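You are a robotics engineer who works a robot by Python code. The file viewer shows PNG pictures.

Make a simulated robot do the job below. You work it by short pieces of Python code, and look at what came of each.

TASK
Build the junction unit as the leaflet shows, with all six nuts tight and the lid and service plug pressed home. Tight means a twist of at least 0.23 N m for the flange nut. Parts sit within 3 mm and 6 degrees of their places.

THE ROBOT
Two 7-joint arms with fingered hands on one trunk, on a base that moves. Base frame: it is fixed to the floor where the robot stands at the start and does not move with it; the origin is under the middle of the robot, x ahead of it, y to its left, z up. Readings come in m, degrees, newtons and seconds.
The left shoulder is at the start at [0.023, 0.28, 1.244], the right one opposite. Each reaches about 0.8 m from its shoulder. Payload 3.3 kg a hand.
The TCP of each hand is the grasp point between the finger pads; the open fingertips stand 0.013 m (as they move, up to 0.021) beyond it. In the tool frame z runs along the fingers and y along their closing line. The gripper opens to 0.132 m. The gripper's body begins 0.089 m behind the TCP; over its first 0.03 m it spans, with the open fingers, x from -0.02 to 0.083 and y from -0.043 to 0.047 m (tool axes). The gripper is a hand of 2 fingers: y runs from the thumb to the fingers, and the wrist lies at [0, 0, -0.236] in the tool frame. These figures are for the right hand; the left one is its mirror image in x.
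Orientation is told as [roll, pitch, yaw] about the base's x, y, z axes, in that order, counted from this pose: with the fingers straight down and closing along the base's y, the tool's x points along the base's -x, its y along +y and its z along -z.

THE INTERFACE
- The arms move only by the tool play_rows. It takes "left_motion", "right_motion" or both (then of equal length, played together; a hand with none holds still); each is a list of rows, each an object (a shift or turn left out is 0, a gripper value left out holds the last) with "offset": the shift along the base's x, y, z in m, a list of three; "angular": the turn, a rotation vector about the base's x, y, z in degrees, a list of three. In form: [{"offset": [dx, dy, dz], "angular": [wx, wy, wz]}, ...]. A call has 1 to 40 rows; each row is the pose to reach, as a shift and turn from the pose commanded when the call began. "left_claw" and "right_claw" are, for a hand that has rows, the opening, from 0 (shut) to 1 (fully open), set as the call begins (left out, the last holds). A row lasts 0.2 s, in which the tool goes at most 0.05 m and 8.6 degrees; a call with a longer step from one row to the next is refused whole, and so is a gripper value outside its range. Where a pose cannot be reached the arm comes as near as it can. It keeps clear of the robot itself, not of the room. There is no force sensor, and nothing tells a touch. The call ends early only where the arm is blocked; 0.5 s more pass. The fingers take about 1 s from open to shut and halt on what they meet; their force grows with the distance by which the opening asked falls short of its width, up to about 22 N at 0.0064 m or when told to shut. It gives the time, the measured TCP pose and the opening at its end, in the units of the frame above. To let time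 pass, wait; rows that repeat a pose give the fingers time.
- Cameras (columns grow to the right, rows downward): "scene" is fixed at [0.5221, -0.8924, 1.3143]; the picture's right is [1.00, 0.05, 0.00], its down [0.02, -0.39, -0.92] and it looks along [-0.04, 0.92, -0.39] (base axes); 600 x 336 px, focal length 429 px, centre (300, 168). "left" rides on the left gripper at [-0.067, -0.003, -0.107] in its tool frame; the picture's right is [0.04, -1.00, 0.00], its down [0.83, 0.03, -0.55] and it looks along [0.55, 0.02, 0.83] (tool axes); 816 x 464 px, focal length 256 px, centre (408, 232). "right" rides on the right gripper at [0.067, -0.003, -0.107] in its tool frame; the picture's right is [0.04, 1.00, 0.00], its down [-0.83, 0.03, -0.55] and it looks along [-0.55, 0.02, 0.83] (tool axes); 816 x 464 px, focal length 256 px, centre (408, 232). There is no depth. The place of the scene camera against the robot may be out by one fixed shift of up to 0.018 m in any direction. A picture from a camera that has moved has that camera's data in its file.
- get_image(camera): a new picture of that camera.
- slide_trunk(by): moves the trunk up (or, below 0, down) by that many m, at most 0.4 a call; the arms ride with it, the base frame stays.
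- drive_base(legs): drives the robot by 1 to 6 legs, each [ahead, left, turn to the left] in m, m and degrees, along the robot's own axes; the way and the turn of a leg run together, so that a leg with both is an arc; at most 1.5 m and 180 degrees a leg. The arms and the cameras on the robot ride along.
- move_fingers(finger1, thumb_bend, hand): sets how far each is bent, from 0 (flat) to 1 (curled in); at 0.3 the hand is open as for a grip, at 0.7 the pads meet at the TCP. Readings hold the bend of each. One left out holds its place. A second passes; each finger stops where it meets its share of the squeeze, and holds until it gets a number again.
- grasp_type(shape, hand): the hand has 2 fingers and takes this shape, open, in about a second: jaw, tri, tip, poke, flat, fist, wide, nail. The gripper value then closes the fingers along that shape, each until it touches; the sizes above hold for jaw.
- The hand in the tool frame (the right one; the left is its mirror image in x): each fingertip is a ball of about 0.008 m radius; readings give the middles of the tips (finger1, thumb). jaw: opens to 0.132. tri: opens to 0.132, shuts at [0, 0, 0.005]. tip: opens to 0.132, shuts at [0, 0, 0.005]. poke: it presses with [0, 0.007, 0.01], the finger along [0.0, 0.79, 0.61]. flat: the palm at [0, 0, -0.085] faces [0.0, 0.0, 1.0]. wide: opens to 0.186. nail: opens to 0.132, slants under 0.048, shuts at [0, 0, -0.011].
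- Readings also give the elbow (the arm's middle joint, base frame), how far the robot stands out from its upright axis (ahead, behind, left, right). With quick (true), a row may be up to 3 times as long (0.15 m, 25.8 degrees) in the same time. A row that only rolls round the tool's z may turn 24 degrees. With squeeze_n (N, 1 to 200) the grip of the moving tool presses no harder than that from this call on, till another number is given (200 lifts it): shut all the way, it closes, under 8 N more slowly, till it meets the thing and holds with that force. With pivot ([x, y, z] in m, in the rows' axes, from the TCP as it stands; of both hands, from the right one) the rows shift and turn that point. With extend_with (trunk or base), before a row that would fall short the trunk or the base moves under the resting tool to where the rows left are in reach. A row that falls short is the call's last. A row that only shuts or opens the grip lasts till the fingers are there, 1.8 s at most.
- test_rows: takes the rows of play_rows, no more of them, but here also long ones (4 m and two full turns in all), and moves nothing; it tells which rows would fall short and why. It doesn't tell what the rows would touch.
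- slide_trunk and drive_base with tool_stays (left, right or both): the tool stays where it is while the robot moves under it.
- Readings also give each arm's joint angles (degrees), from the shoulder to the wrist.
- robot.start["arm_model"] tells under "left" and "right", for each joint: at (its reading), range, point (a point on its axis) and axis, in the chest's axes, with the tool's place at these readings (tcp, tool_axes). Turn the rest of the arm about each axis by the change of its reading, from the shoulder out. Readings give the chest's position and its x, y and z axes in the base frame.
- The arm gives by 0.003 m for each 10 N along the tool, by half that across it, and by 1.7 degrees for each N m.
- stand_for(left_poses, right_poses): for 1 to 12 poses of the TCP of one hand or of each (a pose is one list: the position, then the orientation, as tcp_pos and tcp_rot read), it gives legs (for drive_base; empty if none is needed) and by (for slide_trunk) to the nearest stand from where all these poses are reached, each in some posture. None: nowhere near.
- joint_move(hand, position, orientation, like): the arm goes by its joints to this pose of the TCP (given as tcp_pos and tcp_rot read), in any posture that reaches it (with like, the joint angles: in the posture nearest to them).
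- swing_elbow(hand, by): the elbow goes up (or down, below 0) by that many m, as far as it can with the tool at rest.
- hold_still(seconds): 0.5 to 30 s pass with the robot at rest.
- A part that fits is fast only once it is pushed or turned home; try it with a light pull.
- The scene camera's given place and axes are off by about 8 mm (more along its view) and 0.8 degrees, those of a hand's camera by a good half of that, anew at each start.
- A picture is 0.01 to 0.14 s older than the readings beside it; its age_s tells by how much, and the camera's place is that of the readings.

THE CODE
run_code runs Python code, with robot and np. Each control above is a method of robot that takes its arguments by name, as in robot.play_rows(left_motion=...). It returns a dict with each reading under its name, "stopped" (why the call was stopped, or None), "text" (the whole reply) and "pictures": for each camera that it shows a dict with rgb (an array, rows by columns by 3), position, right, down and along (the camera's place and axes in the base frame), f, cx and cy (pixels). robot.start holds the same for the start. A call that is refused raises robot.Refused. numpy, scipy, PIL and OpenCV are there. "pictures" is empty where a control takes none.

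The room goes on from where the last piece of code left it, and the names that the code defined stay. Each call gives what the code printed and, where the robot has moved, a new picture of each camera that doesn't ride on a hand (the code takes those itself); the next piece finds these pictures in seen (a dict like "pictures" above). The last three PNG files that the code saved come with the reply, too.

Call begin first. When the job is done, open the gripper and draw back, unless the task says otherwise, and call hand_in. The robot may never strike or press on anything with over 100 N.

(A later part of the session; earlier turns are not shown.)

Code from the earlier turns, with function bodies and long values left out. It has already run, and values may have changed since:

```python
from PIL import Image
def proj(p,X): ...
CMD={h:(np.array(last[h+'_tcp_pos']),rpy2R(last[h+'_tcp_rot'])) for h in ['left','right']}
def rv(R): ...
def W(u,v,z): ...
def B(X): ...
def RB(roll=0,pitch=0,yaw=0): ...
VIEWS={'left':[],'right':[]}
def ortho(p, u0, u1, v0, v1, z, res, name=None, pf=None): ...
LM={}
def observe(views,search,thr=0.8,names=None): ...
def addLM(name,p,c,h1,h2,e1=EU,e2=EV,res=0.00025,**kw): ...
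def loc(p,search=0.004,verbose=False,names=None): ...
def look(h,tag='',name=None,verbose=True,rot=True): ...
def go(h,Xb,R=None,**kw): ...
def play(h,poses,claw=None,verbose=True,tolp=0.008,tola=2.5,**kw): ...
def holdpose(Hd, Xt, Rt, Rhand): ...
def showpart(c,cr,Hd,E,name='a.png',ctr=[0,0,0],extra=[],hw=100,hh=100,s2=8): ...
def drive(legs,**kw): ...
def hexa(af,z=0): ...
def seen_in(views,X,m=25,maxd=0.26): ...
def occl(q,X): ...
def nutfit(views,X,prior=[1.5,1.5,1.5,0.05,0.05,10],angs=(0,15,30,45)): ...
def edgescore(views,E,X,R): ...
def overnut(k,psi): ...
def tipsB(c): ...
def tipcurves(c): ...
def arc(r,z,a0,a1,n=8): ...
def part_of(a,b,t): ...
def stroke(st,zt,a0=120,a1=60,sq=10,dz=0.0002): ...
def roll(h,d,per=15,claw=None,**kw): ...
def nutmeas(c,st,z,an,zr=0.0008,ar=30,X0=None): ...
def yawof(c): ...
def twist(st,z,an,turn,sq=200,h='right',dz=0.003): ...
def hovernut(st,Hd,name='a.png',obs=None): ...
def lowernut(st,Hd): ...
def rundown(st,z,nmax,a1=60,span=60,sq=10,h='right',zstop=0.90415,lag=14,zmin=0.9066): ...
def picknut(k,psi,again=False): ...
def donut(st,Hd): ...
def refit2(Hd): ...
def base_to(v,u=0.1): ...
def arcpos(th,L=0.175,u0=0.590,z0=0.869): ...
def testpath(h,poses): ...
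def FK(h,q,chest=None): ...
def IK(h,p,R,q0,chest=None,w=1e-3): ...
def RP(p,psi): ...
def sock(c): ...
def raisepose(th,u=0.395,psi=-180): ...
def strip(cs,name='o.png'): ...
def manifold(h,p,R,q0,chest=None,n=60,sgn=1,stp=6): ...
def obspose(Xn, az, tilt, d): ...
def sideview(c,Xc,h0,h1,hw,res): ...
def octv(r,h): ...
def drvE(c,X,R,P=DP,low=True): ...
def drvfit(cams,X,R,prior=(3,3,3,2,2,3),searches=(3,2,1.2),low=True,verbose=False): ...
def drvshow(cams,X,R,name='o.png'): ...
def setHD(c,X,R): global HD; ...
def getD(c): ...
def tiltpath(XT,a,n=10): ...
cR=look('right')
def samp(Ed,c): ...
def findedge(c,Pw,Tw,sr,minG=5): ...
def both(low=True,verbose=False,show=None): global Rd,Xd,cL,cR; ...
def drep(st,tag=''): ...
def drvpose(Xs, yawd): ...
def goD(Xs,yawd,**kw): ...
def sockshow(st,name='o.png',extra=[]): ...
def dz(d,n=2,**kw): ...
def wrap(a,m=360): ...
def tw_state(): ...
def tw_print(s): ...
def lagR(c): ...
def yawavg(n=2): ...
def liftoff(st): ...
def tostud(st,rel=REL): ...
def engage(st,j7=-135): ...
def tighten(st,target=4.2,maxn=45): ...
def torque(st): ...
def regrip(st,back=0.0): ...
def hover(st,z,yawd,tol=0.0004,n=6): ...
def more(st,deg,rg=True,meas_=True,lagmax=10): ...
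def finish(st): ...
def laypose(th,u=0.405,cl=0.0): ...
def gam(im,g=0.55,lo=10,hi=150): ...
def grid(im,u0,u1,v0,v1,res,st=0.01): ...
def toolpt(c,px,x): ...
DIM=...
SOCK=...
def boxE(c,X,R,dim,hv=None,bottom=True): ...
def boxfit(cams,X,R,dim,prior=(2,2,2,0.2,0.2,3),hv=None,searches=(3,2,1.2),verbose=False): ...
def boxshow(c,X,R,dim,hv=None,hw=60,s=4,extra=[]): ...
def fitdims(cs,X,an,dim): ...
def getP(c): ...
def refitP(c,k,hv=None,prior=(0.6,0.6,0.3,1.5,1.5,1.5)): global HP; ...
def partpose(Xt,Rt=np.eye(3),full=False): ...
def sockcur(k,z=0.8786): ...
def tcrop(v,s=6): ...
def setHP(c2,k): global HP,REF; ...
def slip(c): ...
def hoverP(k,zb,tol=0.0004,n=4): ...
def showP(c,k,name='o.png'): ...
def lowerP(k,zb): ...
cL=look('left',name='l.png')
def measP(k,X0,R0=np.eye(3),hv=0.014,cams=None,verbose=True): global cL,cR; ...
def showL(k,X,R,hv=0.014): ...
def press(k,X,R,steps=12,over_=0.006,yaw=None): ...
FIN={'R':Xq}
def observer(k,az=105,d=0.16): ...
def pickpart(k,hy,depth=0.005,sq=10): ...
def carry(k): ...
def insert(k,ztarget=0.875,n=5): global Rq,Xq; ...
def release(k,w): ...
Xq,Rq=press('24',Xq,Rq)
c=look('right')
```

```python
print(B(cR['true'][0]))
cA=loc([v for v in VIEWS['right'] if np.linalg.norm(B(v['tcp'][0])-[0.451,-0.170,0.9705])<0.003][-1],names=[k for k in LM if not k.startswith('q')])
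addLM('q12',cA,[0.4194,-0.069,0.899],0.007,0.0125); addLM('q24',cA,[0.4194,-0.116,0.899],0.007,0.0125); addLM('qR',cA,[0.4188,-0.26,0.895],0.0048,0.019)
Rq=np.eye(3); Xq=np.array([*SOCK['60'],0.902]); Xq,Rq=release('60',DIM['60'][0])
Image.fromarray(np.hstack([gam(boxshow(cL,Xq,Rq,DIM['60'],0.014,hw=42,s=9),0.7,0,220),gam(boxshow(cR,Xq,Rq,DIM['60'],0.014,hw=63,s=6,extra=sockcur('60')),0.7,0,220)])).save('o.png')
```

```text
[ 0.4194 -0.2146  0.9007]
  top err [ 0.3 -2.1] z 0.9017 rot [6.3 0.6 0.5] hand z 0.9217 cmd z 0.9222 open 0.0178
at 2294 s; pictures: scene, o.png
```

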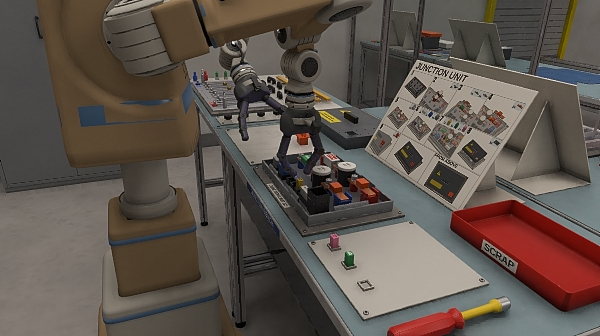

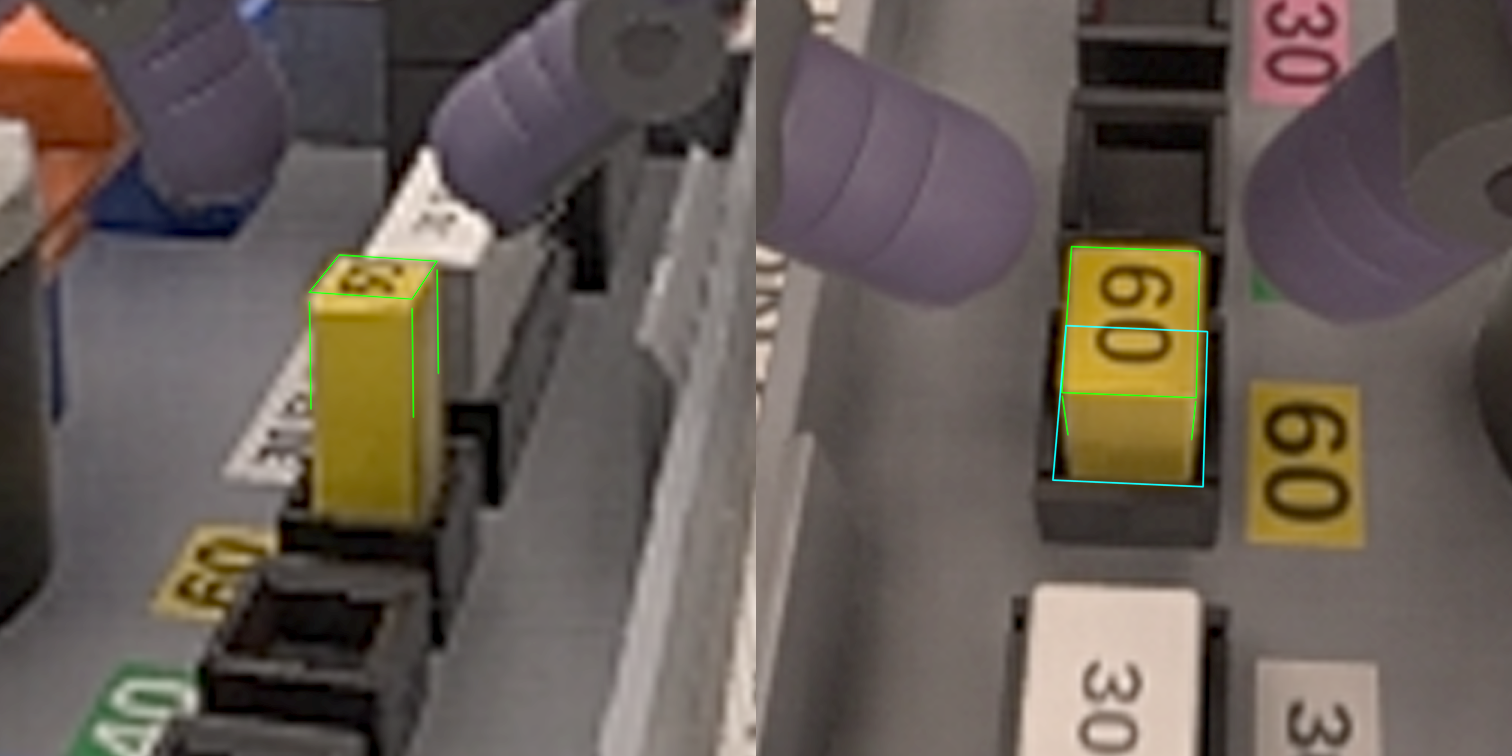

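```python
Xq,Rq=press('60',np.array([*SOCK['60'],0.9008]),np.eye(3)); showL('60',Xq,Rq,0.011); FIN['60']=Xq; Image.open('o.png').save('o3.png')
assert Xq[2]<0.898
pickpart('40',90,depth=0.0045); Image.open('o.png').save('o2.png'); observer('40',az=108,d=0.15); carry('40'); insert('40',ztarget=0.876)
```

```text
look right n 8 B [ 0.4182 -0.2135  0.9177] rpy [ 0.09 -0.2  89.98] off [ 0.1  0.3 -0.7] [ 0.25 -0.05  0.02] open 0.0 J [106.2, 10.3, -113.9, 110.9, -65.1, 6.7, 9.8]
  top err [0.5 0.9] z 0.8989 rot [23.7  6.5  2.1] hand z 0.9134 cmd z 0.9128 open 0.0
      push 1.2 mm ~ 4 N
  top err [0.7 1.2] z 0.899 rot [23.5  6.3  0.4] hand z 0.913 cmd z 0.9113 open 0.0
      push 2.4 mm ~ 8 N
  top err [0.6 1.4] z 0.8984 rot [23.4  8.8  0.3] hand z 0.9125 cmd z 0.9098 open 0.0
      push 3.3 mm ~ 11 N
  top err [-0.1  1.8] z 0.8981 rot [24.3  3.   6.9] hand z 0.9116 cmd z 0.9083 open 0.0
      push 4.0 mm ~ 13 N
  top err [0.3 1.4] z 0.8952 rot [24.   7.8 -0.8] hand z 0.9093 cmd z 0.9068 open 0.0
      push 3.2 mm ~ 11 N
  top err [0.3 1.6] z 0.8942 rot [23.8  8.7 -0.9] hand z 0.9084 cmd z 0.9053 open 0.0
      push 3.8 mm ~ 13 N
  top err [0.2 1.6] z 0.8941 rot [24.2  7.5 -0.7] hand z 0.9082 cmd z 0.9038 open 0.0
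      push 5.0 mm ~ 17 N
  top err [0.2 1.6] z 0.8941 rot [24.5  6.7 -1.5] hand z 0.908 cmd z 0.9023 open 0.0
      push 6.3 mm ~ 21 N
  top err [0. 1.] z 0.8928 rot [25.4  5.5 -1. ] hand z 0.9314 cmd z 0.9323 open 0.0
 look right n 7 B [ 0.4019 -0.4945  0.9033] rpy [-0.12  0.05 89.97] off [ 1.2 -0.  -0.7] [ 0.29 -0.06 -0.06] open 0.0212 J [113.1, 63.2, -128.7, 119.1, -68.9, -0.5, -36.6]
part [-0.  -0.2  0. ] 0.9
 look right n 4 B [ 0.4008 -0.4947  0.8836] rpy [-0.14  0.03 89.98] off [-0.2 -0.5 -0.6] [ 0.26 -0.2  -0.08] open 0.0212 J [107.4, 63.3, -126.6, 117.4, -67.2, -3.5, -38.0]
 look right n 4 B [ 0.4019 -0.494   0.8832] rpy [-0.13  0.03 89.97] off [-0.6 -0.3 -0.9] [ 0.22 -0.33 -0.11] open 0.0212 J [107.3, 63.0, -126.5, 117.2, -67.1, -3.4, -38.0]
 look right n 3 B [ 0.4019 -0.494   0.8832] rpy [-0.13  0.04 89.98] off [-0.6 -0.3 -0.9] [ 0.21 -0.33 -0.1 ] open 0.007 J [107.3, 63.0, -126.5, 117.2, -67.1, -3.4, -38.0]
HP [0.2 0.2 0.2] [0.  0.  1.1]
 look right n 6 B [ 0.402  -0.4938  0.8998] rpy [ 0.29  0.14 89.93] off [-0.5 -0.1 -0.3] [ 0.12  0.1  -0.16] open 0.007 J [109.9, 63.3, -125.4, 118.2, -70.2, -1.0, -37.0]
slip [-0.03 -0.01  1.  ]
 look left n 6 B [ 0.3826 -0.0794  0.9859] rpy [ -0.14  47.84 107.82] off [0.7 2.3 1.5] [ 0.07  0.01 -0.  ] open 0.1314 J [83.0, 36.7, -95.9, 137.3, -39.1, -28.7, 9.7]
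 look right n 9 B [ 0.4185 -0.1857  0.966 ] rpy [ 0.18 -0.11 88.92] off [-0.6 -0.   0.5] [ 0.23  0.28 -0.1 ] open 0.0069 J [110.6, 7.0, -107.3, 108.3, -69.7, 13.9, 12.8]
slip [-0.12 -0.05  0.99]
 hover err [ 0.9  0.4 -1.1] rot [-0.1 -0.1  0. ] n 6 slip [ 0.68 -0.02  0.98]
 hover err [ 0.4 -0.4 -0.3] rot [-0.1 -0.1  0. ] n 7 slip [ 0.68 -0.02  0.98]
 hover err [-0.7  0.2 -0.6] rot [-0.1 -0.   0.1] n 7 slip [ 0.68 -0.02  0.98]
 hover err [ 0.1 -0.   0.3] rot [-0.1 -0.1  0. ] n 7 slip [ 0.68 -0.02  0.98]
 low: bottom err [-0.2 -0.6] z 0.8768 want 0.8765 rot [-0.1 -0.1  0. ] slip [0.98 0.02 0.99] open 0.007
  top err [-0.5 -1. ] z 0.9032 rot [ 6.2  0.9 -0.8] hand z 0.903 cmd z 0.9033 open 0.007
  top err [-0.5 -0.5] z 0.9023 rot [ 6.7  1.9 -0.4] hand z 0.9019 cmd z 0.9018 open 0.007
  top err [-0.4 -0.2] z 0.9023 rot [3.2 2.8 1.4] hand z 0.9011 cmd z 0.9003 open 0.0071
  top err [-0.5 -0.6] z 0.9024 rot [2.5 0.5 0.6] hand z 0.9006 cmd z 0.8988 open 0.0078
  top err [-0.4 -0. ] z 0.9014 rot [3.  0.9 0.7] hand z 0.8998 cmd z 0.8973 open 0.0078
at 2337 s; pictures: scene, o3.png, o2.png, o.png
```

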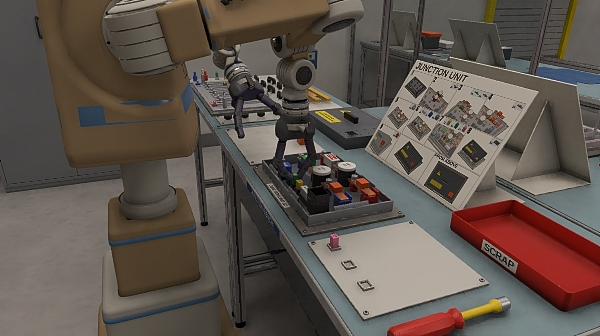

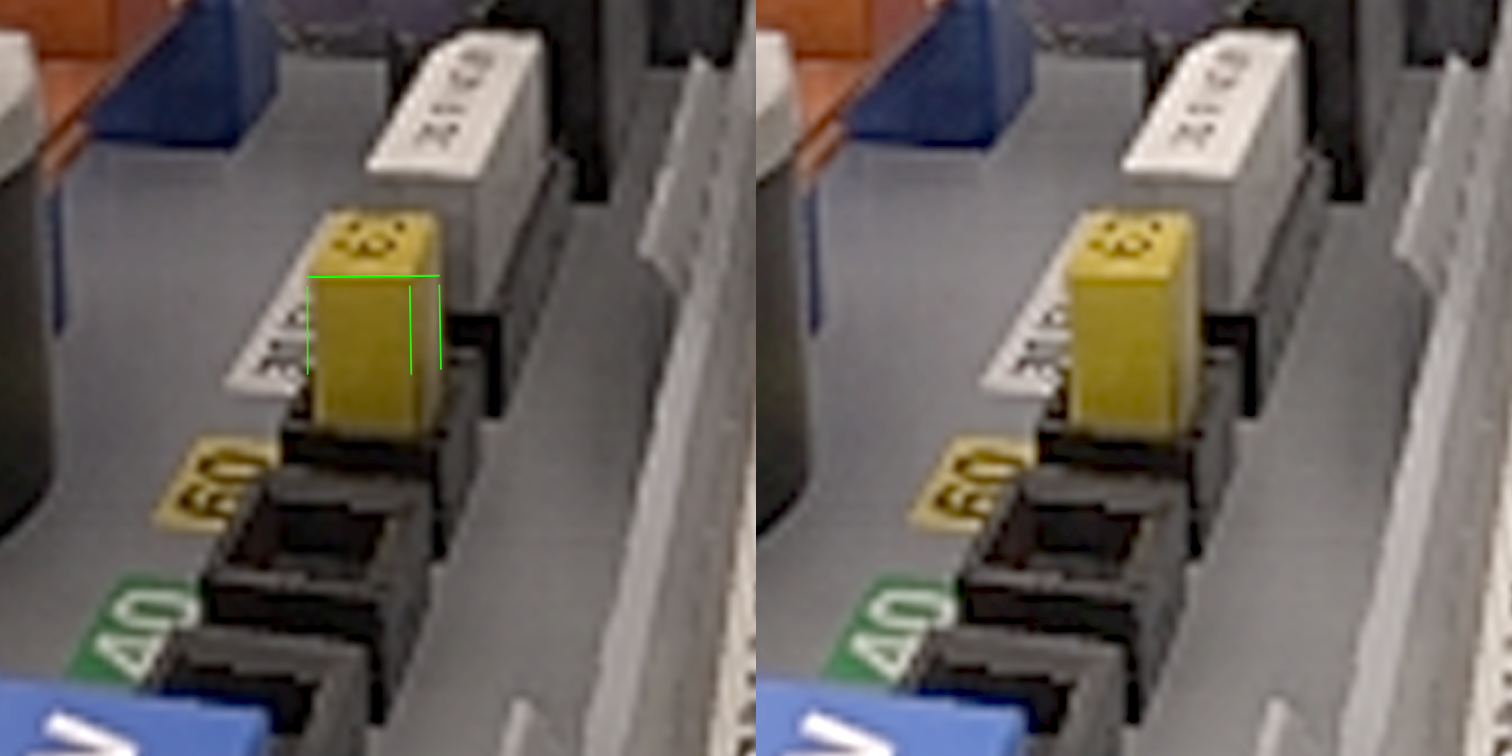

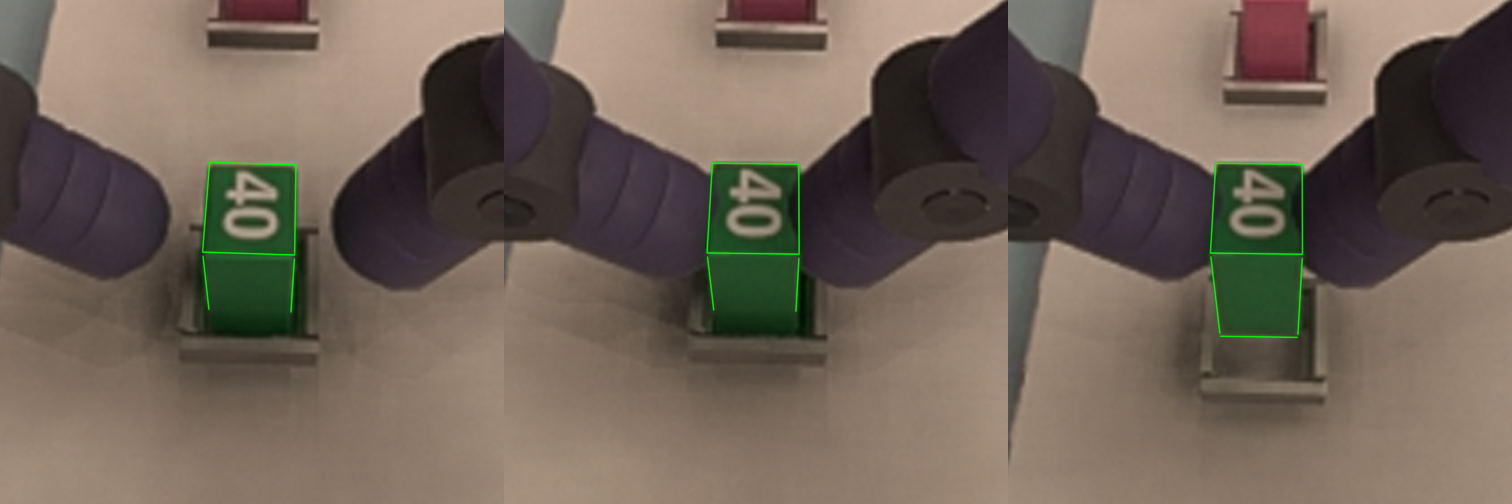

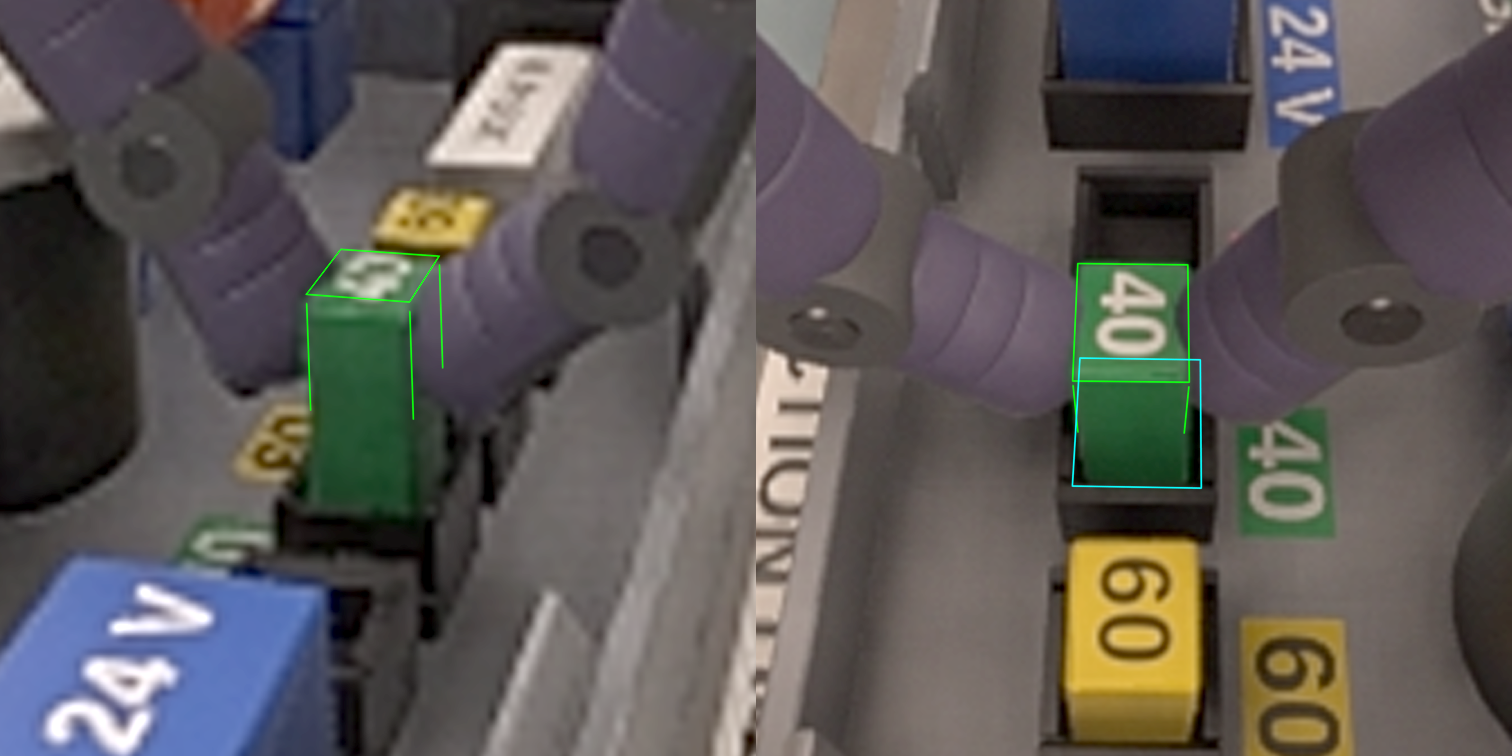

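```python
Rq=np.eye(3); Xq,Rq=release('40',DIM['40'][0])
Xq,Rq=press('40',np.array([*SOCK['40'],0.9012]),np.eye(3)); showL('40',Xq,Rq,0.011); FIN['40']=Xq; Image.open('o.png').save('o3.png')
assert Xq[2]<0.8985
pickpart('30',90,depth=0.0045); Image.open('o.png').save('o2.png'); observer('30',az=112,d=0.15); carry('30'); insert('30',ztarget=0.876)
```

```text
top err [-0.2 -0.2] z 0.902 rot [0.3 2.3 0.5] hand z 0.9195 cmd z 0.9208 open 0.0151
 look right n 7 B [ 0.419 -0.186  0.919] rpy [-0.14  0.15 89.92] off [ 0.5  0.7 -0.5] [ 0.02  0.02 -0.08] open 0.0 J [105.5, 5.2, -112.1, 106.6, -66.4, 7.9, 11.2]
 look right n 6 B [ 0.4189 -0.1859  0.9188] rpy [-0.14  0.17 89.91] off [1.  0.8 0.1] [-0.15 -0.12 -0.16] open 0.0 J [105.5, 5.1, -112.1, 106.6, -66.3, 7.8, 11.2]
  top err [-1.   1.1] z 0.9004 rot [ 3.7 -0.9 -0. ] hand z 0.9134 cmd z 0.9132 open 0.0
      push 0.2 mm ~ 1 N
  top err [-1.1  1. ] z 0.9004 rot [ 4.8 -0.8  0.4] hand z 0.9133 cmd z 0.9117 open 0.0
      push 1.5 mm ~ 5 N
  top err [-1.4  0.9] z 0.8998 rot [ 5.7 -1.1  1.7] hand z 0.9125 cmd z 0.9102 open 0.0
      push 2.2 mm ~ 7 N
  top err [-1.4  1. ] z 0.8989 rot [ 7.5 -1.1  1.2] hand z 0.9117 cmd z 0.9087 open 0.0
      push 2.9 mm ~ 10 N
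  top err [-2.   1.3] z 0.8963 rot [ 9.9 -2.4 -0.5] hand z 0.9091 cmd z 0.9072 open 0.0
      push 1.8 mm ~ 6 N
  top err [-1.3  1.1] z 0.8957 rot [10.3  0.4  0.7] hand z 0.9083 cmd z 0.9057 open 0.0
      push 2.5 mm ~ 8 N
  top err [-1.2  1.4] z 0.8953 rot [11.8  1.7  1.1] hand z 0.9078 cmd z 0.9042 open 0.0
      push 3.5 mm ~ 12 N
  top err [-1.3  1.5] z 0.8953 rot [11.8  1.3  1.6] hand z 0.9077 cmd z 0.9027 open 0.0
      push 4.9 mm ~ 16 N
  top err [-0.9  1.3] z 0.8952 rot [11.6  2.   0.2] hand z 0.9073 cmd z 0.9012 open 0.0
      push 6.0 mm ~ 20 N
  top err [-0.  -0.1] z 0.8956 rot [-2.9  2.  -0.4] hand z 0.9307 cmd z 0.9312 open 0.0
 look right n 5 B [ 0.4025 -0.4341  0.9025] rpy [ 0.11  0.18 90.23] off [-0.2  0.4 -1.2] [ 0.11  0.26 -0.02] open 0.0211 J [109.6, 53.1, -124.3, 123.7, -68.2, -1.2, -22.3]
 look right n 5 B [ 0.4026 -0.4344  0.904 ] rpy [ 0.09  0.18 90.21] off [ 0.1  0.3 -0.6] [-0.07  0.35  0.19] open 0.0211 J [109.9, 53.2, -124.2, 123.8, -68.4, -1.0, -22.3]
part [ 0.  -0.2  0. ] 1.4
 look right n 5 B [ 0.402  -0.4347  0.8844] rpy [-0.17 -0.07 89.93] off [-0.2 -0.1  0.2] [-0.    0.18  0.11] open 0.0211 J [106.3, 53.2, -124.8, 122.4, -66.0, -4.2, -23.4]
 look right n 5 B [ 0.4027 -0.4342  0.8834] rpy [-0.15 -0.07 89.93] off [ 0.1 -0.   0.1] [0.07 0.02 0.04] open 0.0211 J [106.1, 53.0, -124.8, 122.2, -65.9, -4.3, -23.5]
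 look right n 4 B [ 0.4027 -0.4343  0.8834] rpy [-0.15 -0.08 89.93] off [ 0.2 -0.1  0.1] [0.07 0.03 0.04] open 0.0082 J [106.1, 53.0, -124.8, 122.2, -65.9, -4.3, -23.5]
HP [ 0.  -0.3  0.4] [0. 0. 0.]
 look right n 4 B [ 0.4022 -0.4343  0.8992] rpy [-0.19 -0.05 89.92] off [-0.4 -0.1 -0.1] [ 0.05 -0.02  0.03] open 0.0082 J [108.4, 53.3, -124.7, 123.4, -67.0, -2.6, -22.6]
slip [-0.01 -0.    1.  ]
 look left n 7 B [ 0.3777 -0.0555  0.9853] rpy [  0.47  48.09 112.33] off [1.7 1.4 1.5] [-0.13  0.27 -0.03] open 0.1314 J [82.0, 41.5, -96.2, 142.1, -39.1, -32.5, 11.5]
 look right n 7 B [ 0.4191 -0.1579  0.9656] rpy [-0.15 -0.03 89.94] off [0.6 0.  0.1] [ 0.07 -0.17  0.06] open 0.0083 J [110.8, 1.5, -107.6, 103.7, -68.8, 15.0, 12.9]
slip [0.96 0.06 0.98]
 hover err [-0.   0.  -1.1] rot [-0.   0.1  0.1] n 8 slip [1.03 0.06 0.98]
 low: bottom err [-0.5  0.6] z 0.8766 want 0.8765 rot [-0.1  0.   0. ] slip [1.24 0.39 0.89] open 0.0085
  top err [-1.   0.9] z 0.9027 rot [ 1.9 -0.2  0.1] hand z 0.903 cmd z 0.9038 open 0.0085
  top err [-1.2  1.4] z 0.9018 rot [ 3.7 -0.2  0. ] hand z 0.9024 cmd z 0.9023 open 0.0085
at 2380 s; pictures: scene, o3.png, o2.png, o.png
```

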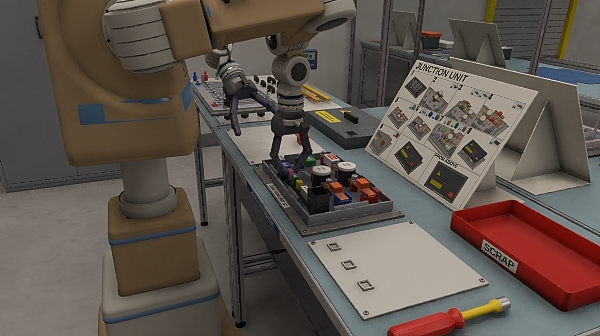

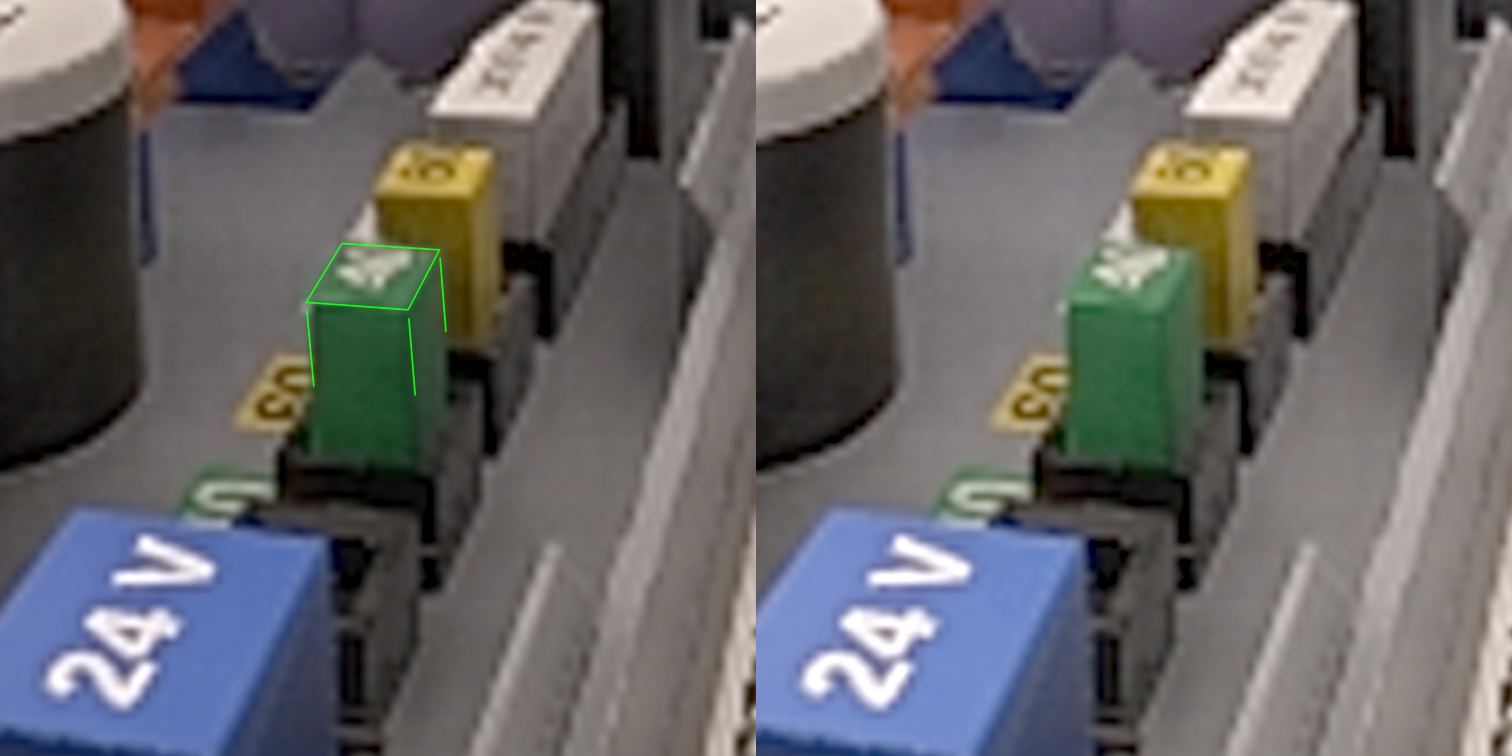

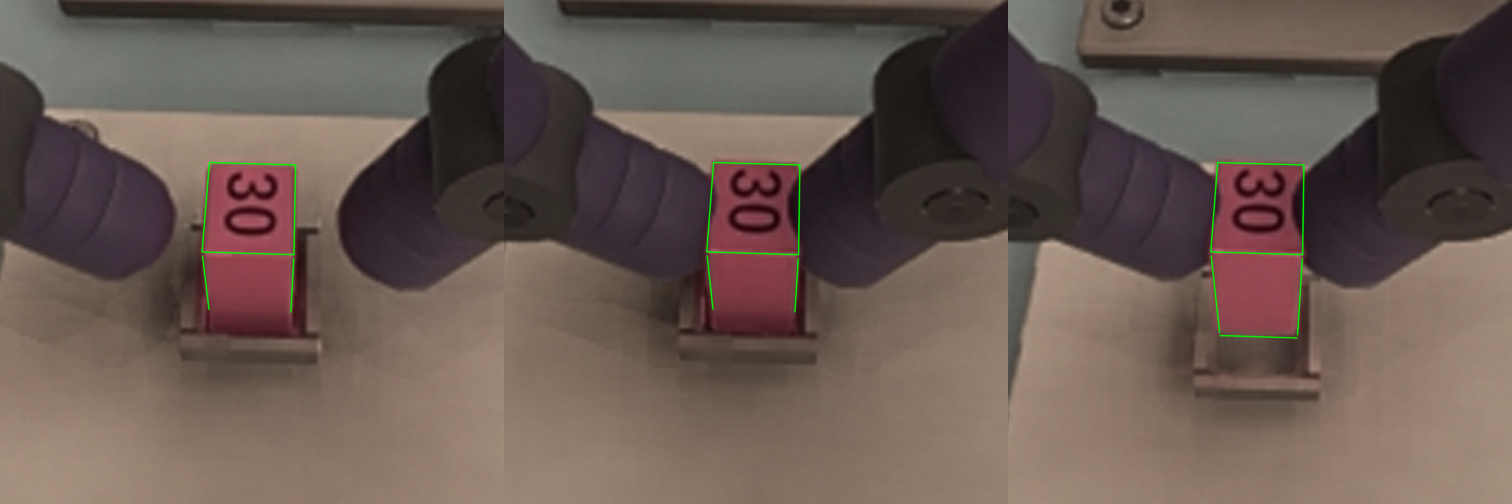

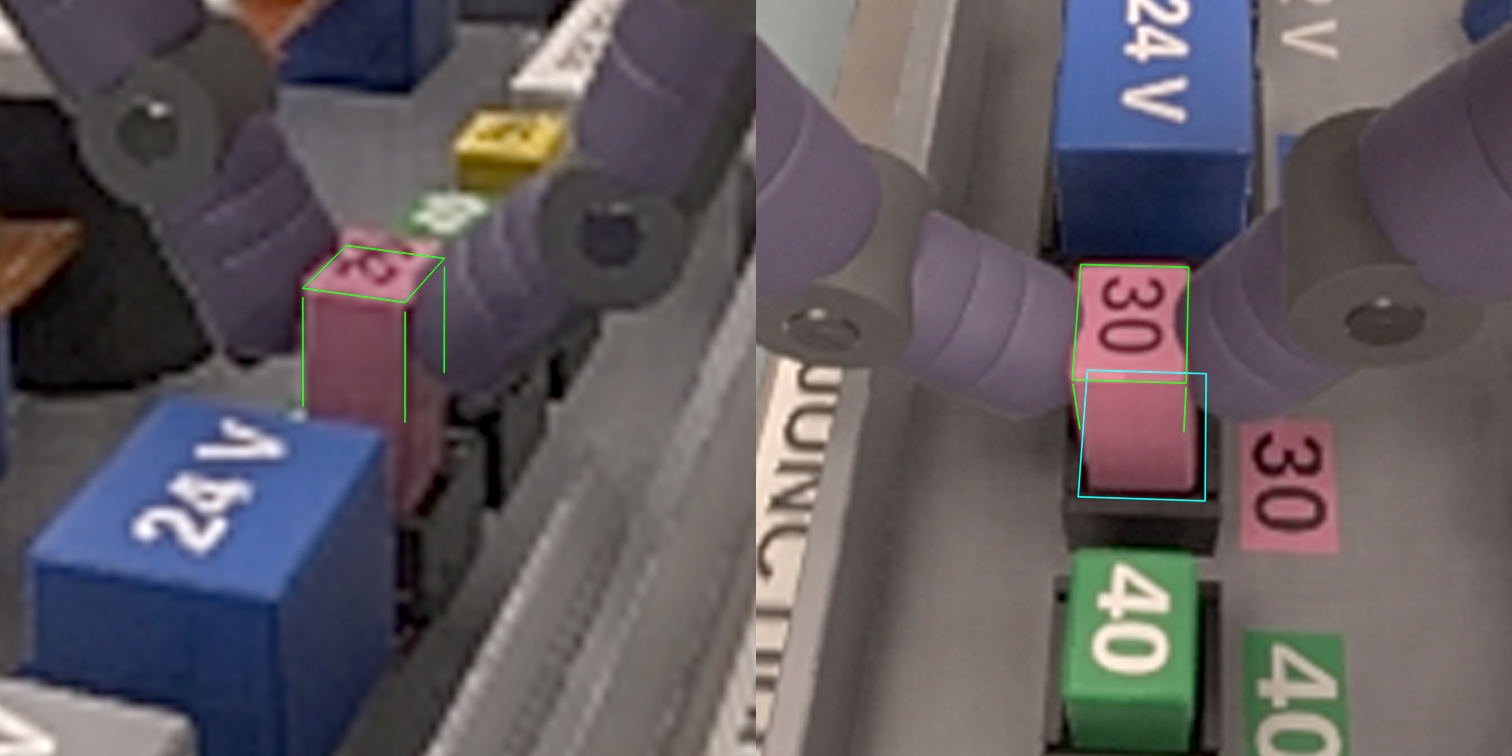

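```python
p,R=CMD['right']; play('right',[(p+W(0.0008,-0.0007,-0.001),R)],verbose=False); Xq,Rq=measP('30',Xq,np.eye(3))
for i in range(3):
    if cR['true'][0][2]<0.9003: break
    dz(-0.0015,1); Xq,Rq=measP('30',Xq-[0,0,0.0007],np.eye(3))
print(B(cR['true'][0])); Image.fromarray(gam(boxshow(cR,Xq,Rq,DIM['30'],0.014,hw=84,s=4.5,extra=sockcur('30')),0.7,0,220)).save('o2.png')
Rq=np.eye(3); Xq,Rq=release('30',DIM['30'][0])
Xq,Rq=press('30',np.array([*SOCK['30'],0.9015]),np.eye(3)); showL('30',Xq,Rq,0.011); FIN['30']=Xq
```

```text
top err [-0.2 -0. ] z 0.9018 rot [2.2 1.  0.6] hand z 0.9018 cmd z 0.9013 open 0.0085
  top err [-0.   0.1] z 0.9013 rot [ 1.6  0.9 -1. ] hand z 0.901 cmd z 0.8998 open 0.0086
  top err [0.1 0. ] z 0.9004 rot [ 2.1  1.5 -0.8] hand z 0.8997 cmd z 0.8983 open 0.0088
[ 0.4184 -0.1581  0.8997]
  top err [-0.3 -0.5] z 0.9006 rot [-0.6 -0.8 -0.1] hand z 0.9216 cmd z 0.9218 open 0.018
 look right n 8 B [ 0.4184 -0.1581  0.9183] rpy [ 0.42 -0.12 89.93] off [-0.5  0.4 -0.3] [0.13 0.22 0.01] open 0.0 J [104.1, 0.4, -111.2, 101.2, -66.6, 9.1, 11.1]
 look right n 8 B [ 0.4184 -0.1577  0.9191] rpy [-0.07  0.1  89.92] off [-0.5  0.6  0.3] [ 0.03  0.15 -0.06] open 0.0 J [104.3, 0.1, -111.2, 101.4, -66.9, 8.8, 11.6]
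  top err [-0.7  0.2] z 0.9005 rot [ 5.4 -0.4  1.7] hand z 0.9139 cmd z 0.9133 open 0.0
      push 0.3 mm ~ 1 N
  top err [-0.4  0.2] z 0.9006 rot [5.3 0.9 1.2] hand z 0.9137 cmd z 0.9118 open 0.0
      push 1.5 mm ~ 5 N
  top err [-1.  1.] z 0.8998 rot [11.1  1.5  1.2] hand z 0.9131 cmd z 0.9103 open 0.0
      push 2.5 mm ~ 8 N
  top err [-0.6  1.1] z 0.8989 rot [12.7  4.9  3. ] hand z 0.9124 cmd z 0.9088 open 0.0
      push 3.2 mm ~ 11 N
  top err [-0.3  0.9] z 0.8969 rot [12.2  4.2  2.7] hand z 0.91 cmd z 0.9073 open 0.0
      push 2.4 mm ~ 8 N
  top err [-0.6  0.9] z 0.8948 rot [15.8  5.8  2.7] hand z 0.9086 cmd z 0.9058 open 0.0
      push 2.4 mm ~ 8 N
  top err [-0.4  1. ] z 0.8946 rot [15.4  6.6  2.6] hand z 0.9083 cmd z 0.9043 open 0.0
      push 3.6 mm ~ 12 N
  top err [0.  1.6] z 0.8947 rot [15.4  7.7  2.7] hand z 0.9081 cmd z 0.9028 open 0.0
      push 5.0 mm ~ 17 N
  top err [0.1 1.7] z 0.8946 rot [15.9  7.9  3.2] hand z 0.9077 cmd z 0.9013 open 0.0
      push 6.1 mm ~ 20 N
  top err [-0.2  1.3] z 0.8932 rot [23.9  8.5 -0.2] hand z 0.9311 cmd z 0.9313 open 0.0
at 2400 s; pictures: scene, o2.png, o.png
```

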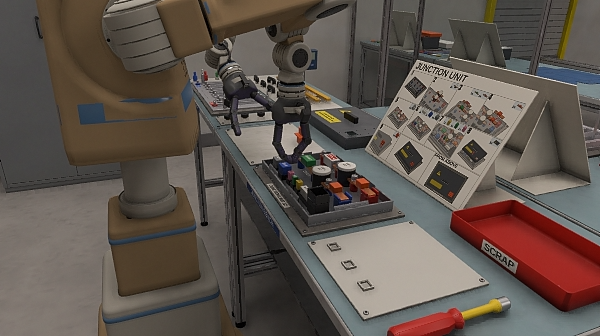

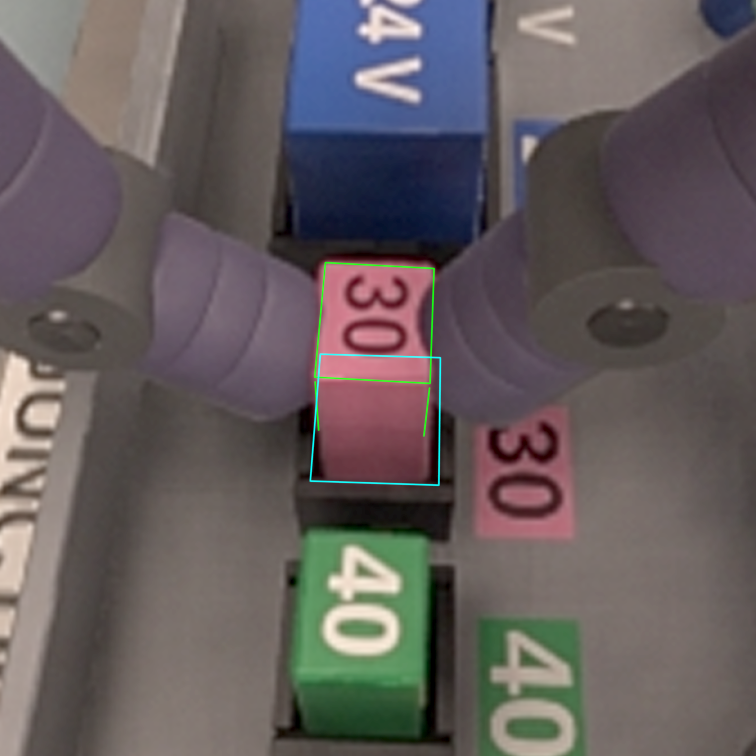

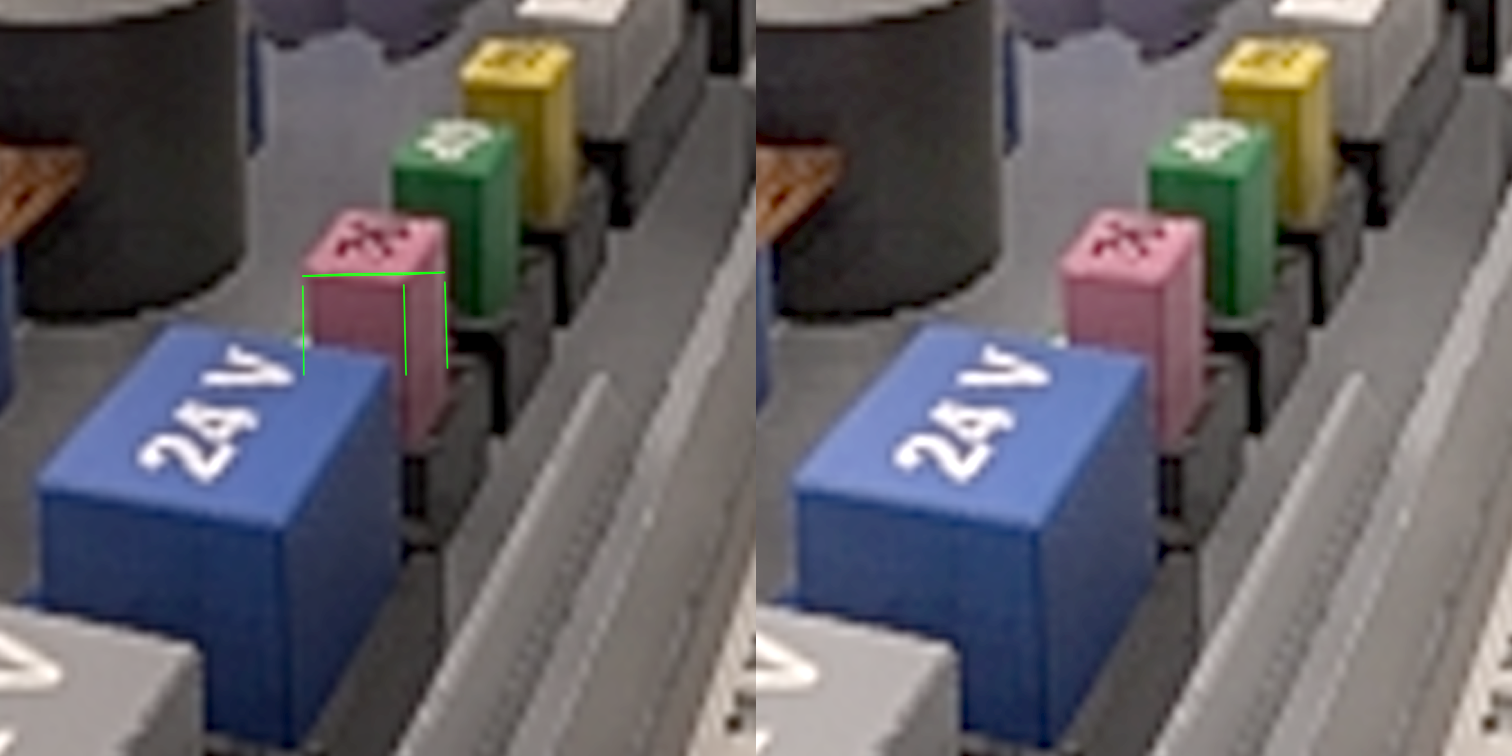

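```python
go('left',np.array([0.42,0.10,1.03]),RB(0,0,110),step=0.03)
go('right',np.array([0.4184,-0.158,0.97]),step=0.02)
IV=[]
for X_,yw in [((0.47,-0.12,0.975),0),((0.47,-0.27,0.975),0),((0.55,-0.27,0.98),0),((0.54,-0.15,0.98),0),((0.48,-0.28,0.98),90),((0.42,-0.27,0.98),90)]:
    go('right',np.array(X_),RB(0,0,yw),claw=1.0); IV.append(look('right'))
ims=[]
for k,z in [('12',0.899),('24',0.899),('30',0.897),('40',0.897),('60',0.897),('R',0.895)]:
    cs=[IV[0],IV[1]] ; X_,R_=boxfit(cs,np.array([*SOCK[k],z]),np.eye(3),DIM[k],(1,1,1,1,1,1),0.012,searches=(1.5,1.2)); print(k,np.round((X_[:2]-SOCK[k])*1000,1),round(X_[2],4),np.round(rv(R_),1))
a=(0.36,0.61,-0.375,-0.015)
Image.fromarray(grid(ortho(IV[2],*a,0.893,0.00025),*a,0.00025,0.02)).save('o.png')
a=(0.395,0.445,-0.35,-0.04)
Image.fromarray(np.vstack([grid(gam(ortho(IV[k],*a,0.897,0.0002),0.7,0,220),*a,0.0002) for k in (0,1,2,5)])).save('o2.png')
```

```text
look right n 17 B [ 0.4703 -0.1195  0.9744] rpy [-0.07 -0.21  0.14] off [ 0.3  0.8 -0.8] [-0.05 -0.04  0.07] open 0.1319 J [109.6, -7.6, -109.0, 80.5, -71.7, 21.4, 89.2]
 look right n 19 B [ 0.4684 -0.2698  0.9745] rpy [ 0.02 -0.18 -0.3 ] off [-1.3  0.9 -1.3] [-0.04 -0.22 -0.23] open 0.1319 J [111.5, 20.8, -110.8, 105.4, -72.2, 14.8, 84.6]
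 look right n 10 B [ 0.5517 -0.2709  0.9806] rpy [0.07 0.09 0.24] off [ 0.4  0.  -0.6] [ 0.03 -0.13  0.01] open 0.1319 J [111.2, 11.5, -118.2, 76.3, -71.2, 24.8, 64.6]
 look right n 7 B [ 0.5397 -0.1488  0.9801] rpy [-0.09  0.19 -0.27] off [ 0.1  1.2 -0.5] [-0.06  0.05 -0.27] open 0.1319 J [108.5, -10.0, -116.2, 58.5, -73.7, 29.8, 69.8]
 look right n 15 B [ 0.4797 -0.2809  0.9794] rpy [ 0.14  0.01 90.16] off [-0.3  0.3 -1.1] [-0.08  0.19 -0.11] open 0.1319 J [121.0, 17.8, -125.7, 104.6, -58.3, 21.4, -5.5]
 look right n 13 B [ 0.4192 -0.27    0.9792] rpy [ 0.13 -0.   90.14] off [-1.1  0.3 -1.8] [-0.08  0.33  0.03] open 0.1319 J [122.0, 19.7, -120.6, 120.4, -59.2, 15.9, 7.8]
12 [-0.1 -0.1] 0.8986 [ 0.4 -0.6 -0.6]
24 [-0.2 -0.2] 0.8988 [ 0.5 -0.7  0.2]
30 [0.1 0. ] 0.8962 [ 2.  -0.2  1.6]
40 [-0.2  0. ] 0.8964 [ 0.2 -0.7 -0.8]
60 [ 0.3 -0.1] 0.8964 [-0.2 -0.6  0.3]
R [-0.  0.] 0.8948 [-0.5 -1.7 -0.2]
at 2418 s; pictures: scene, o.png, o2.png
```

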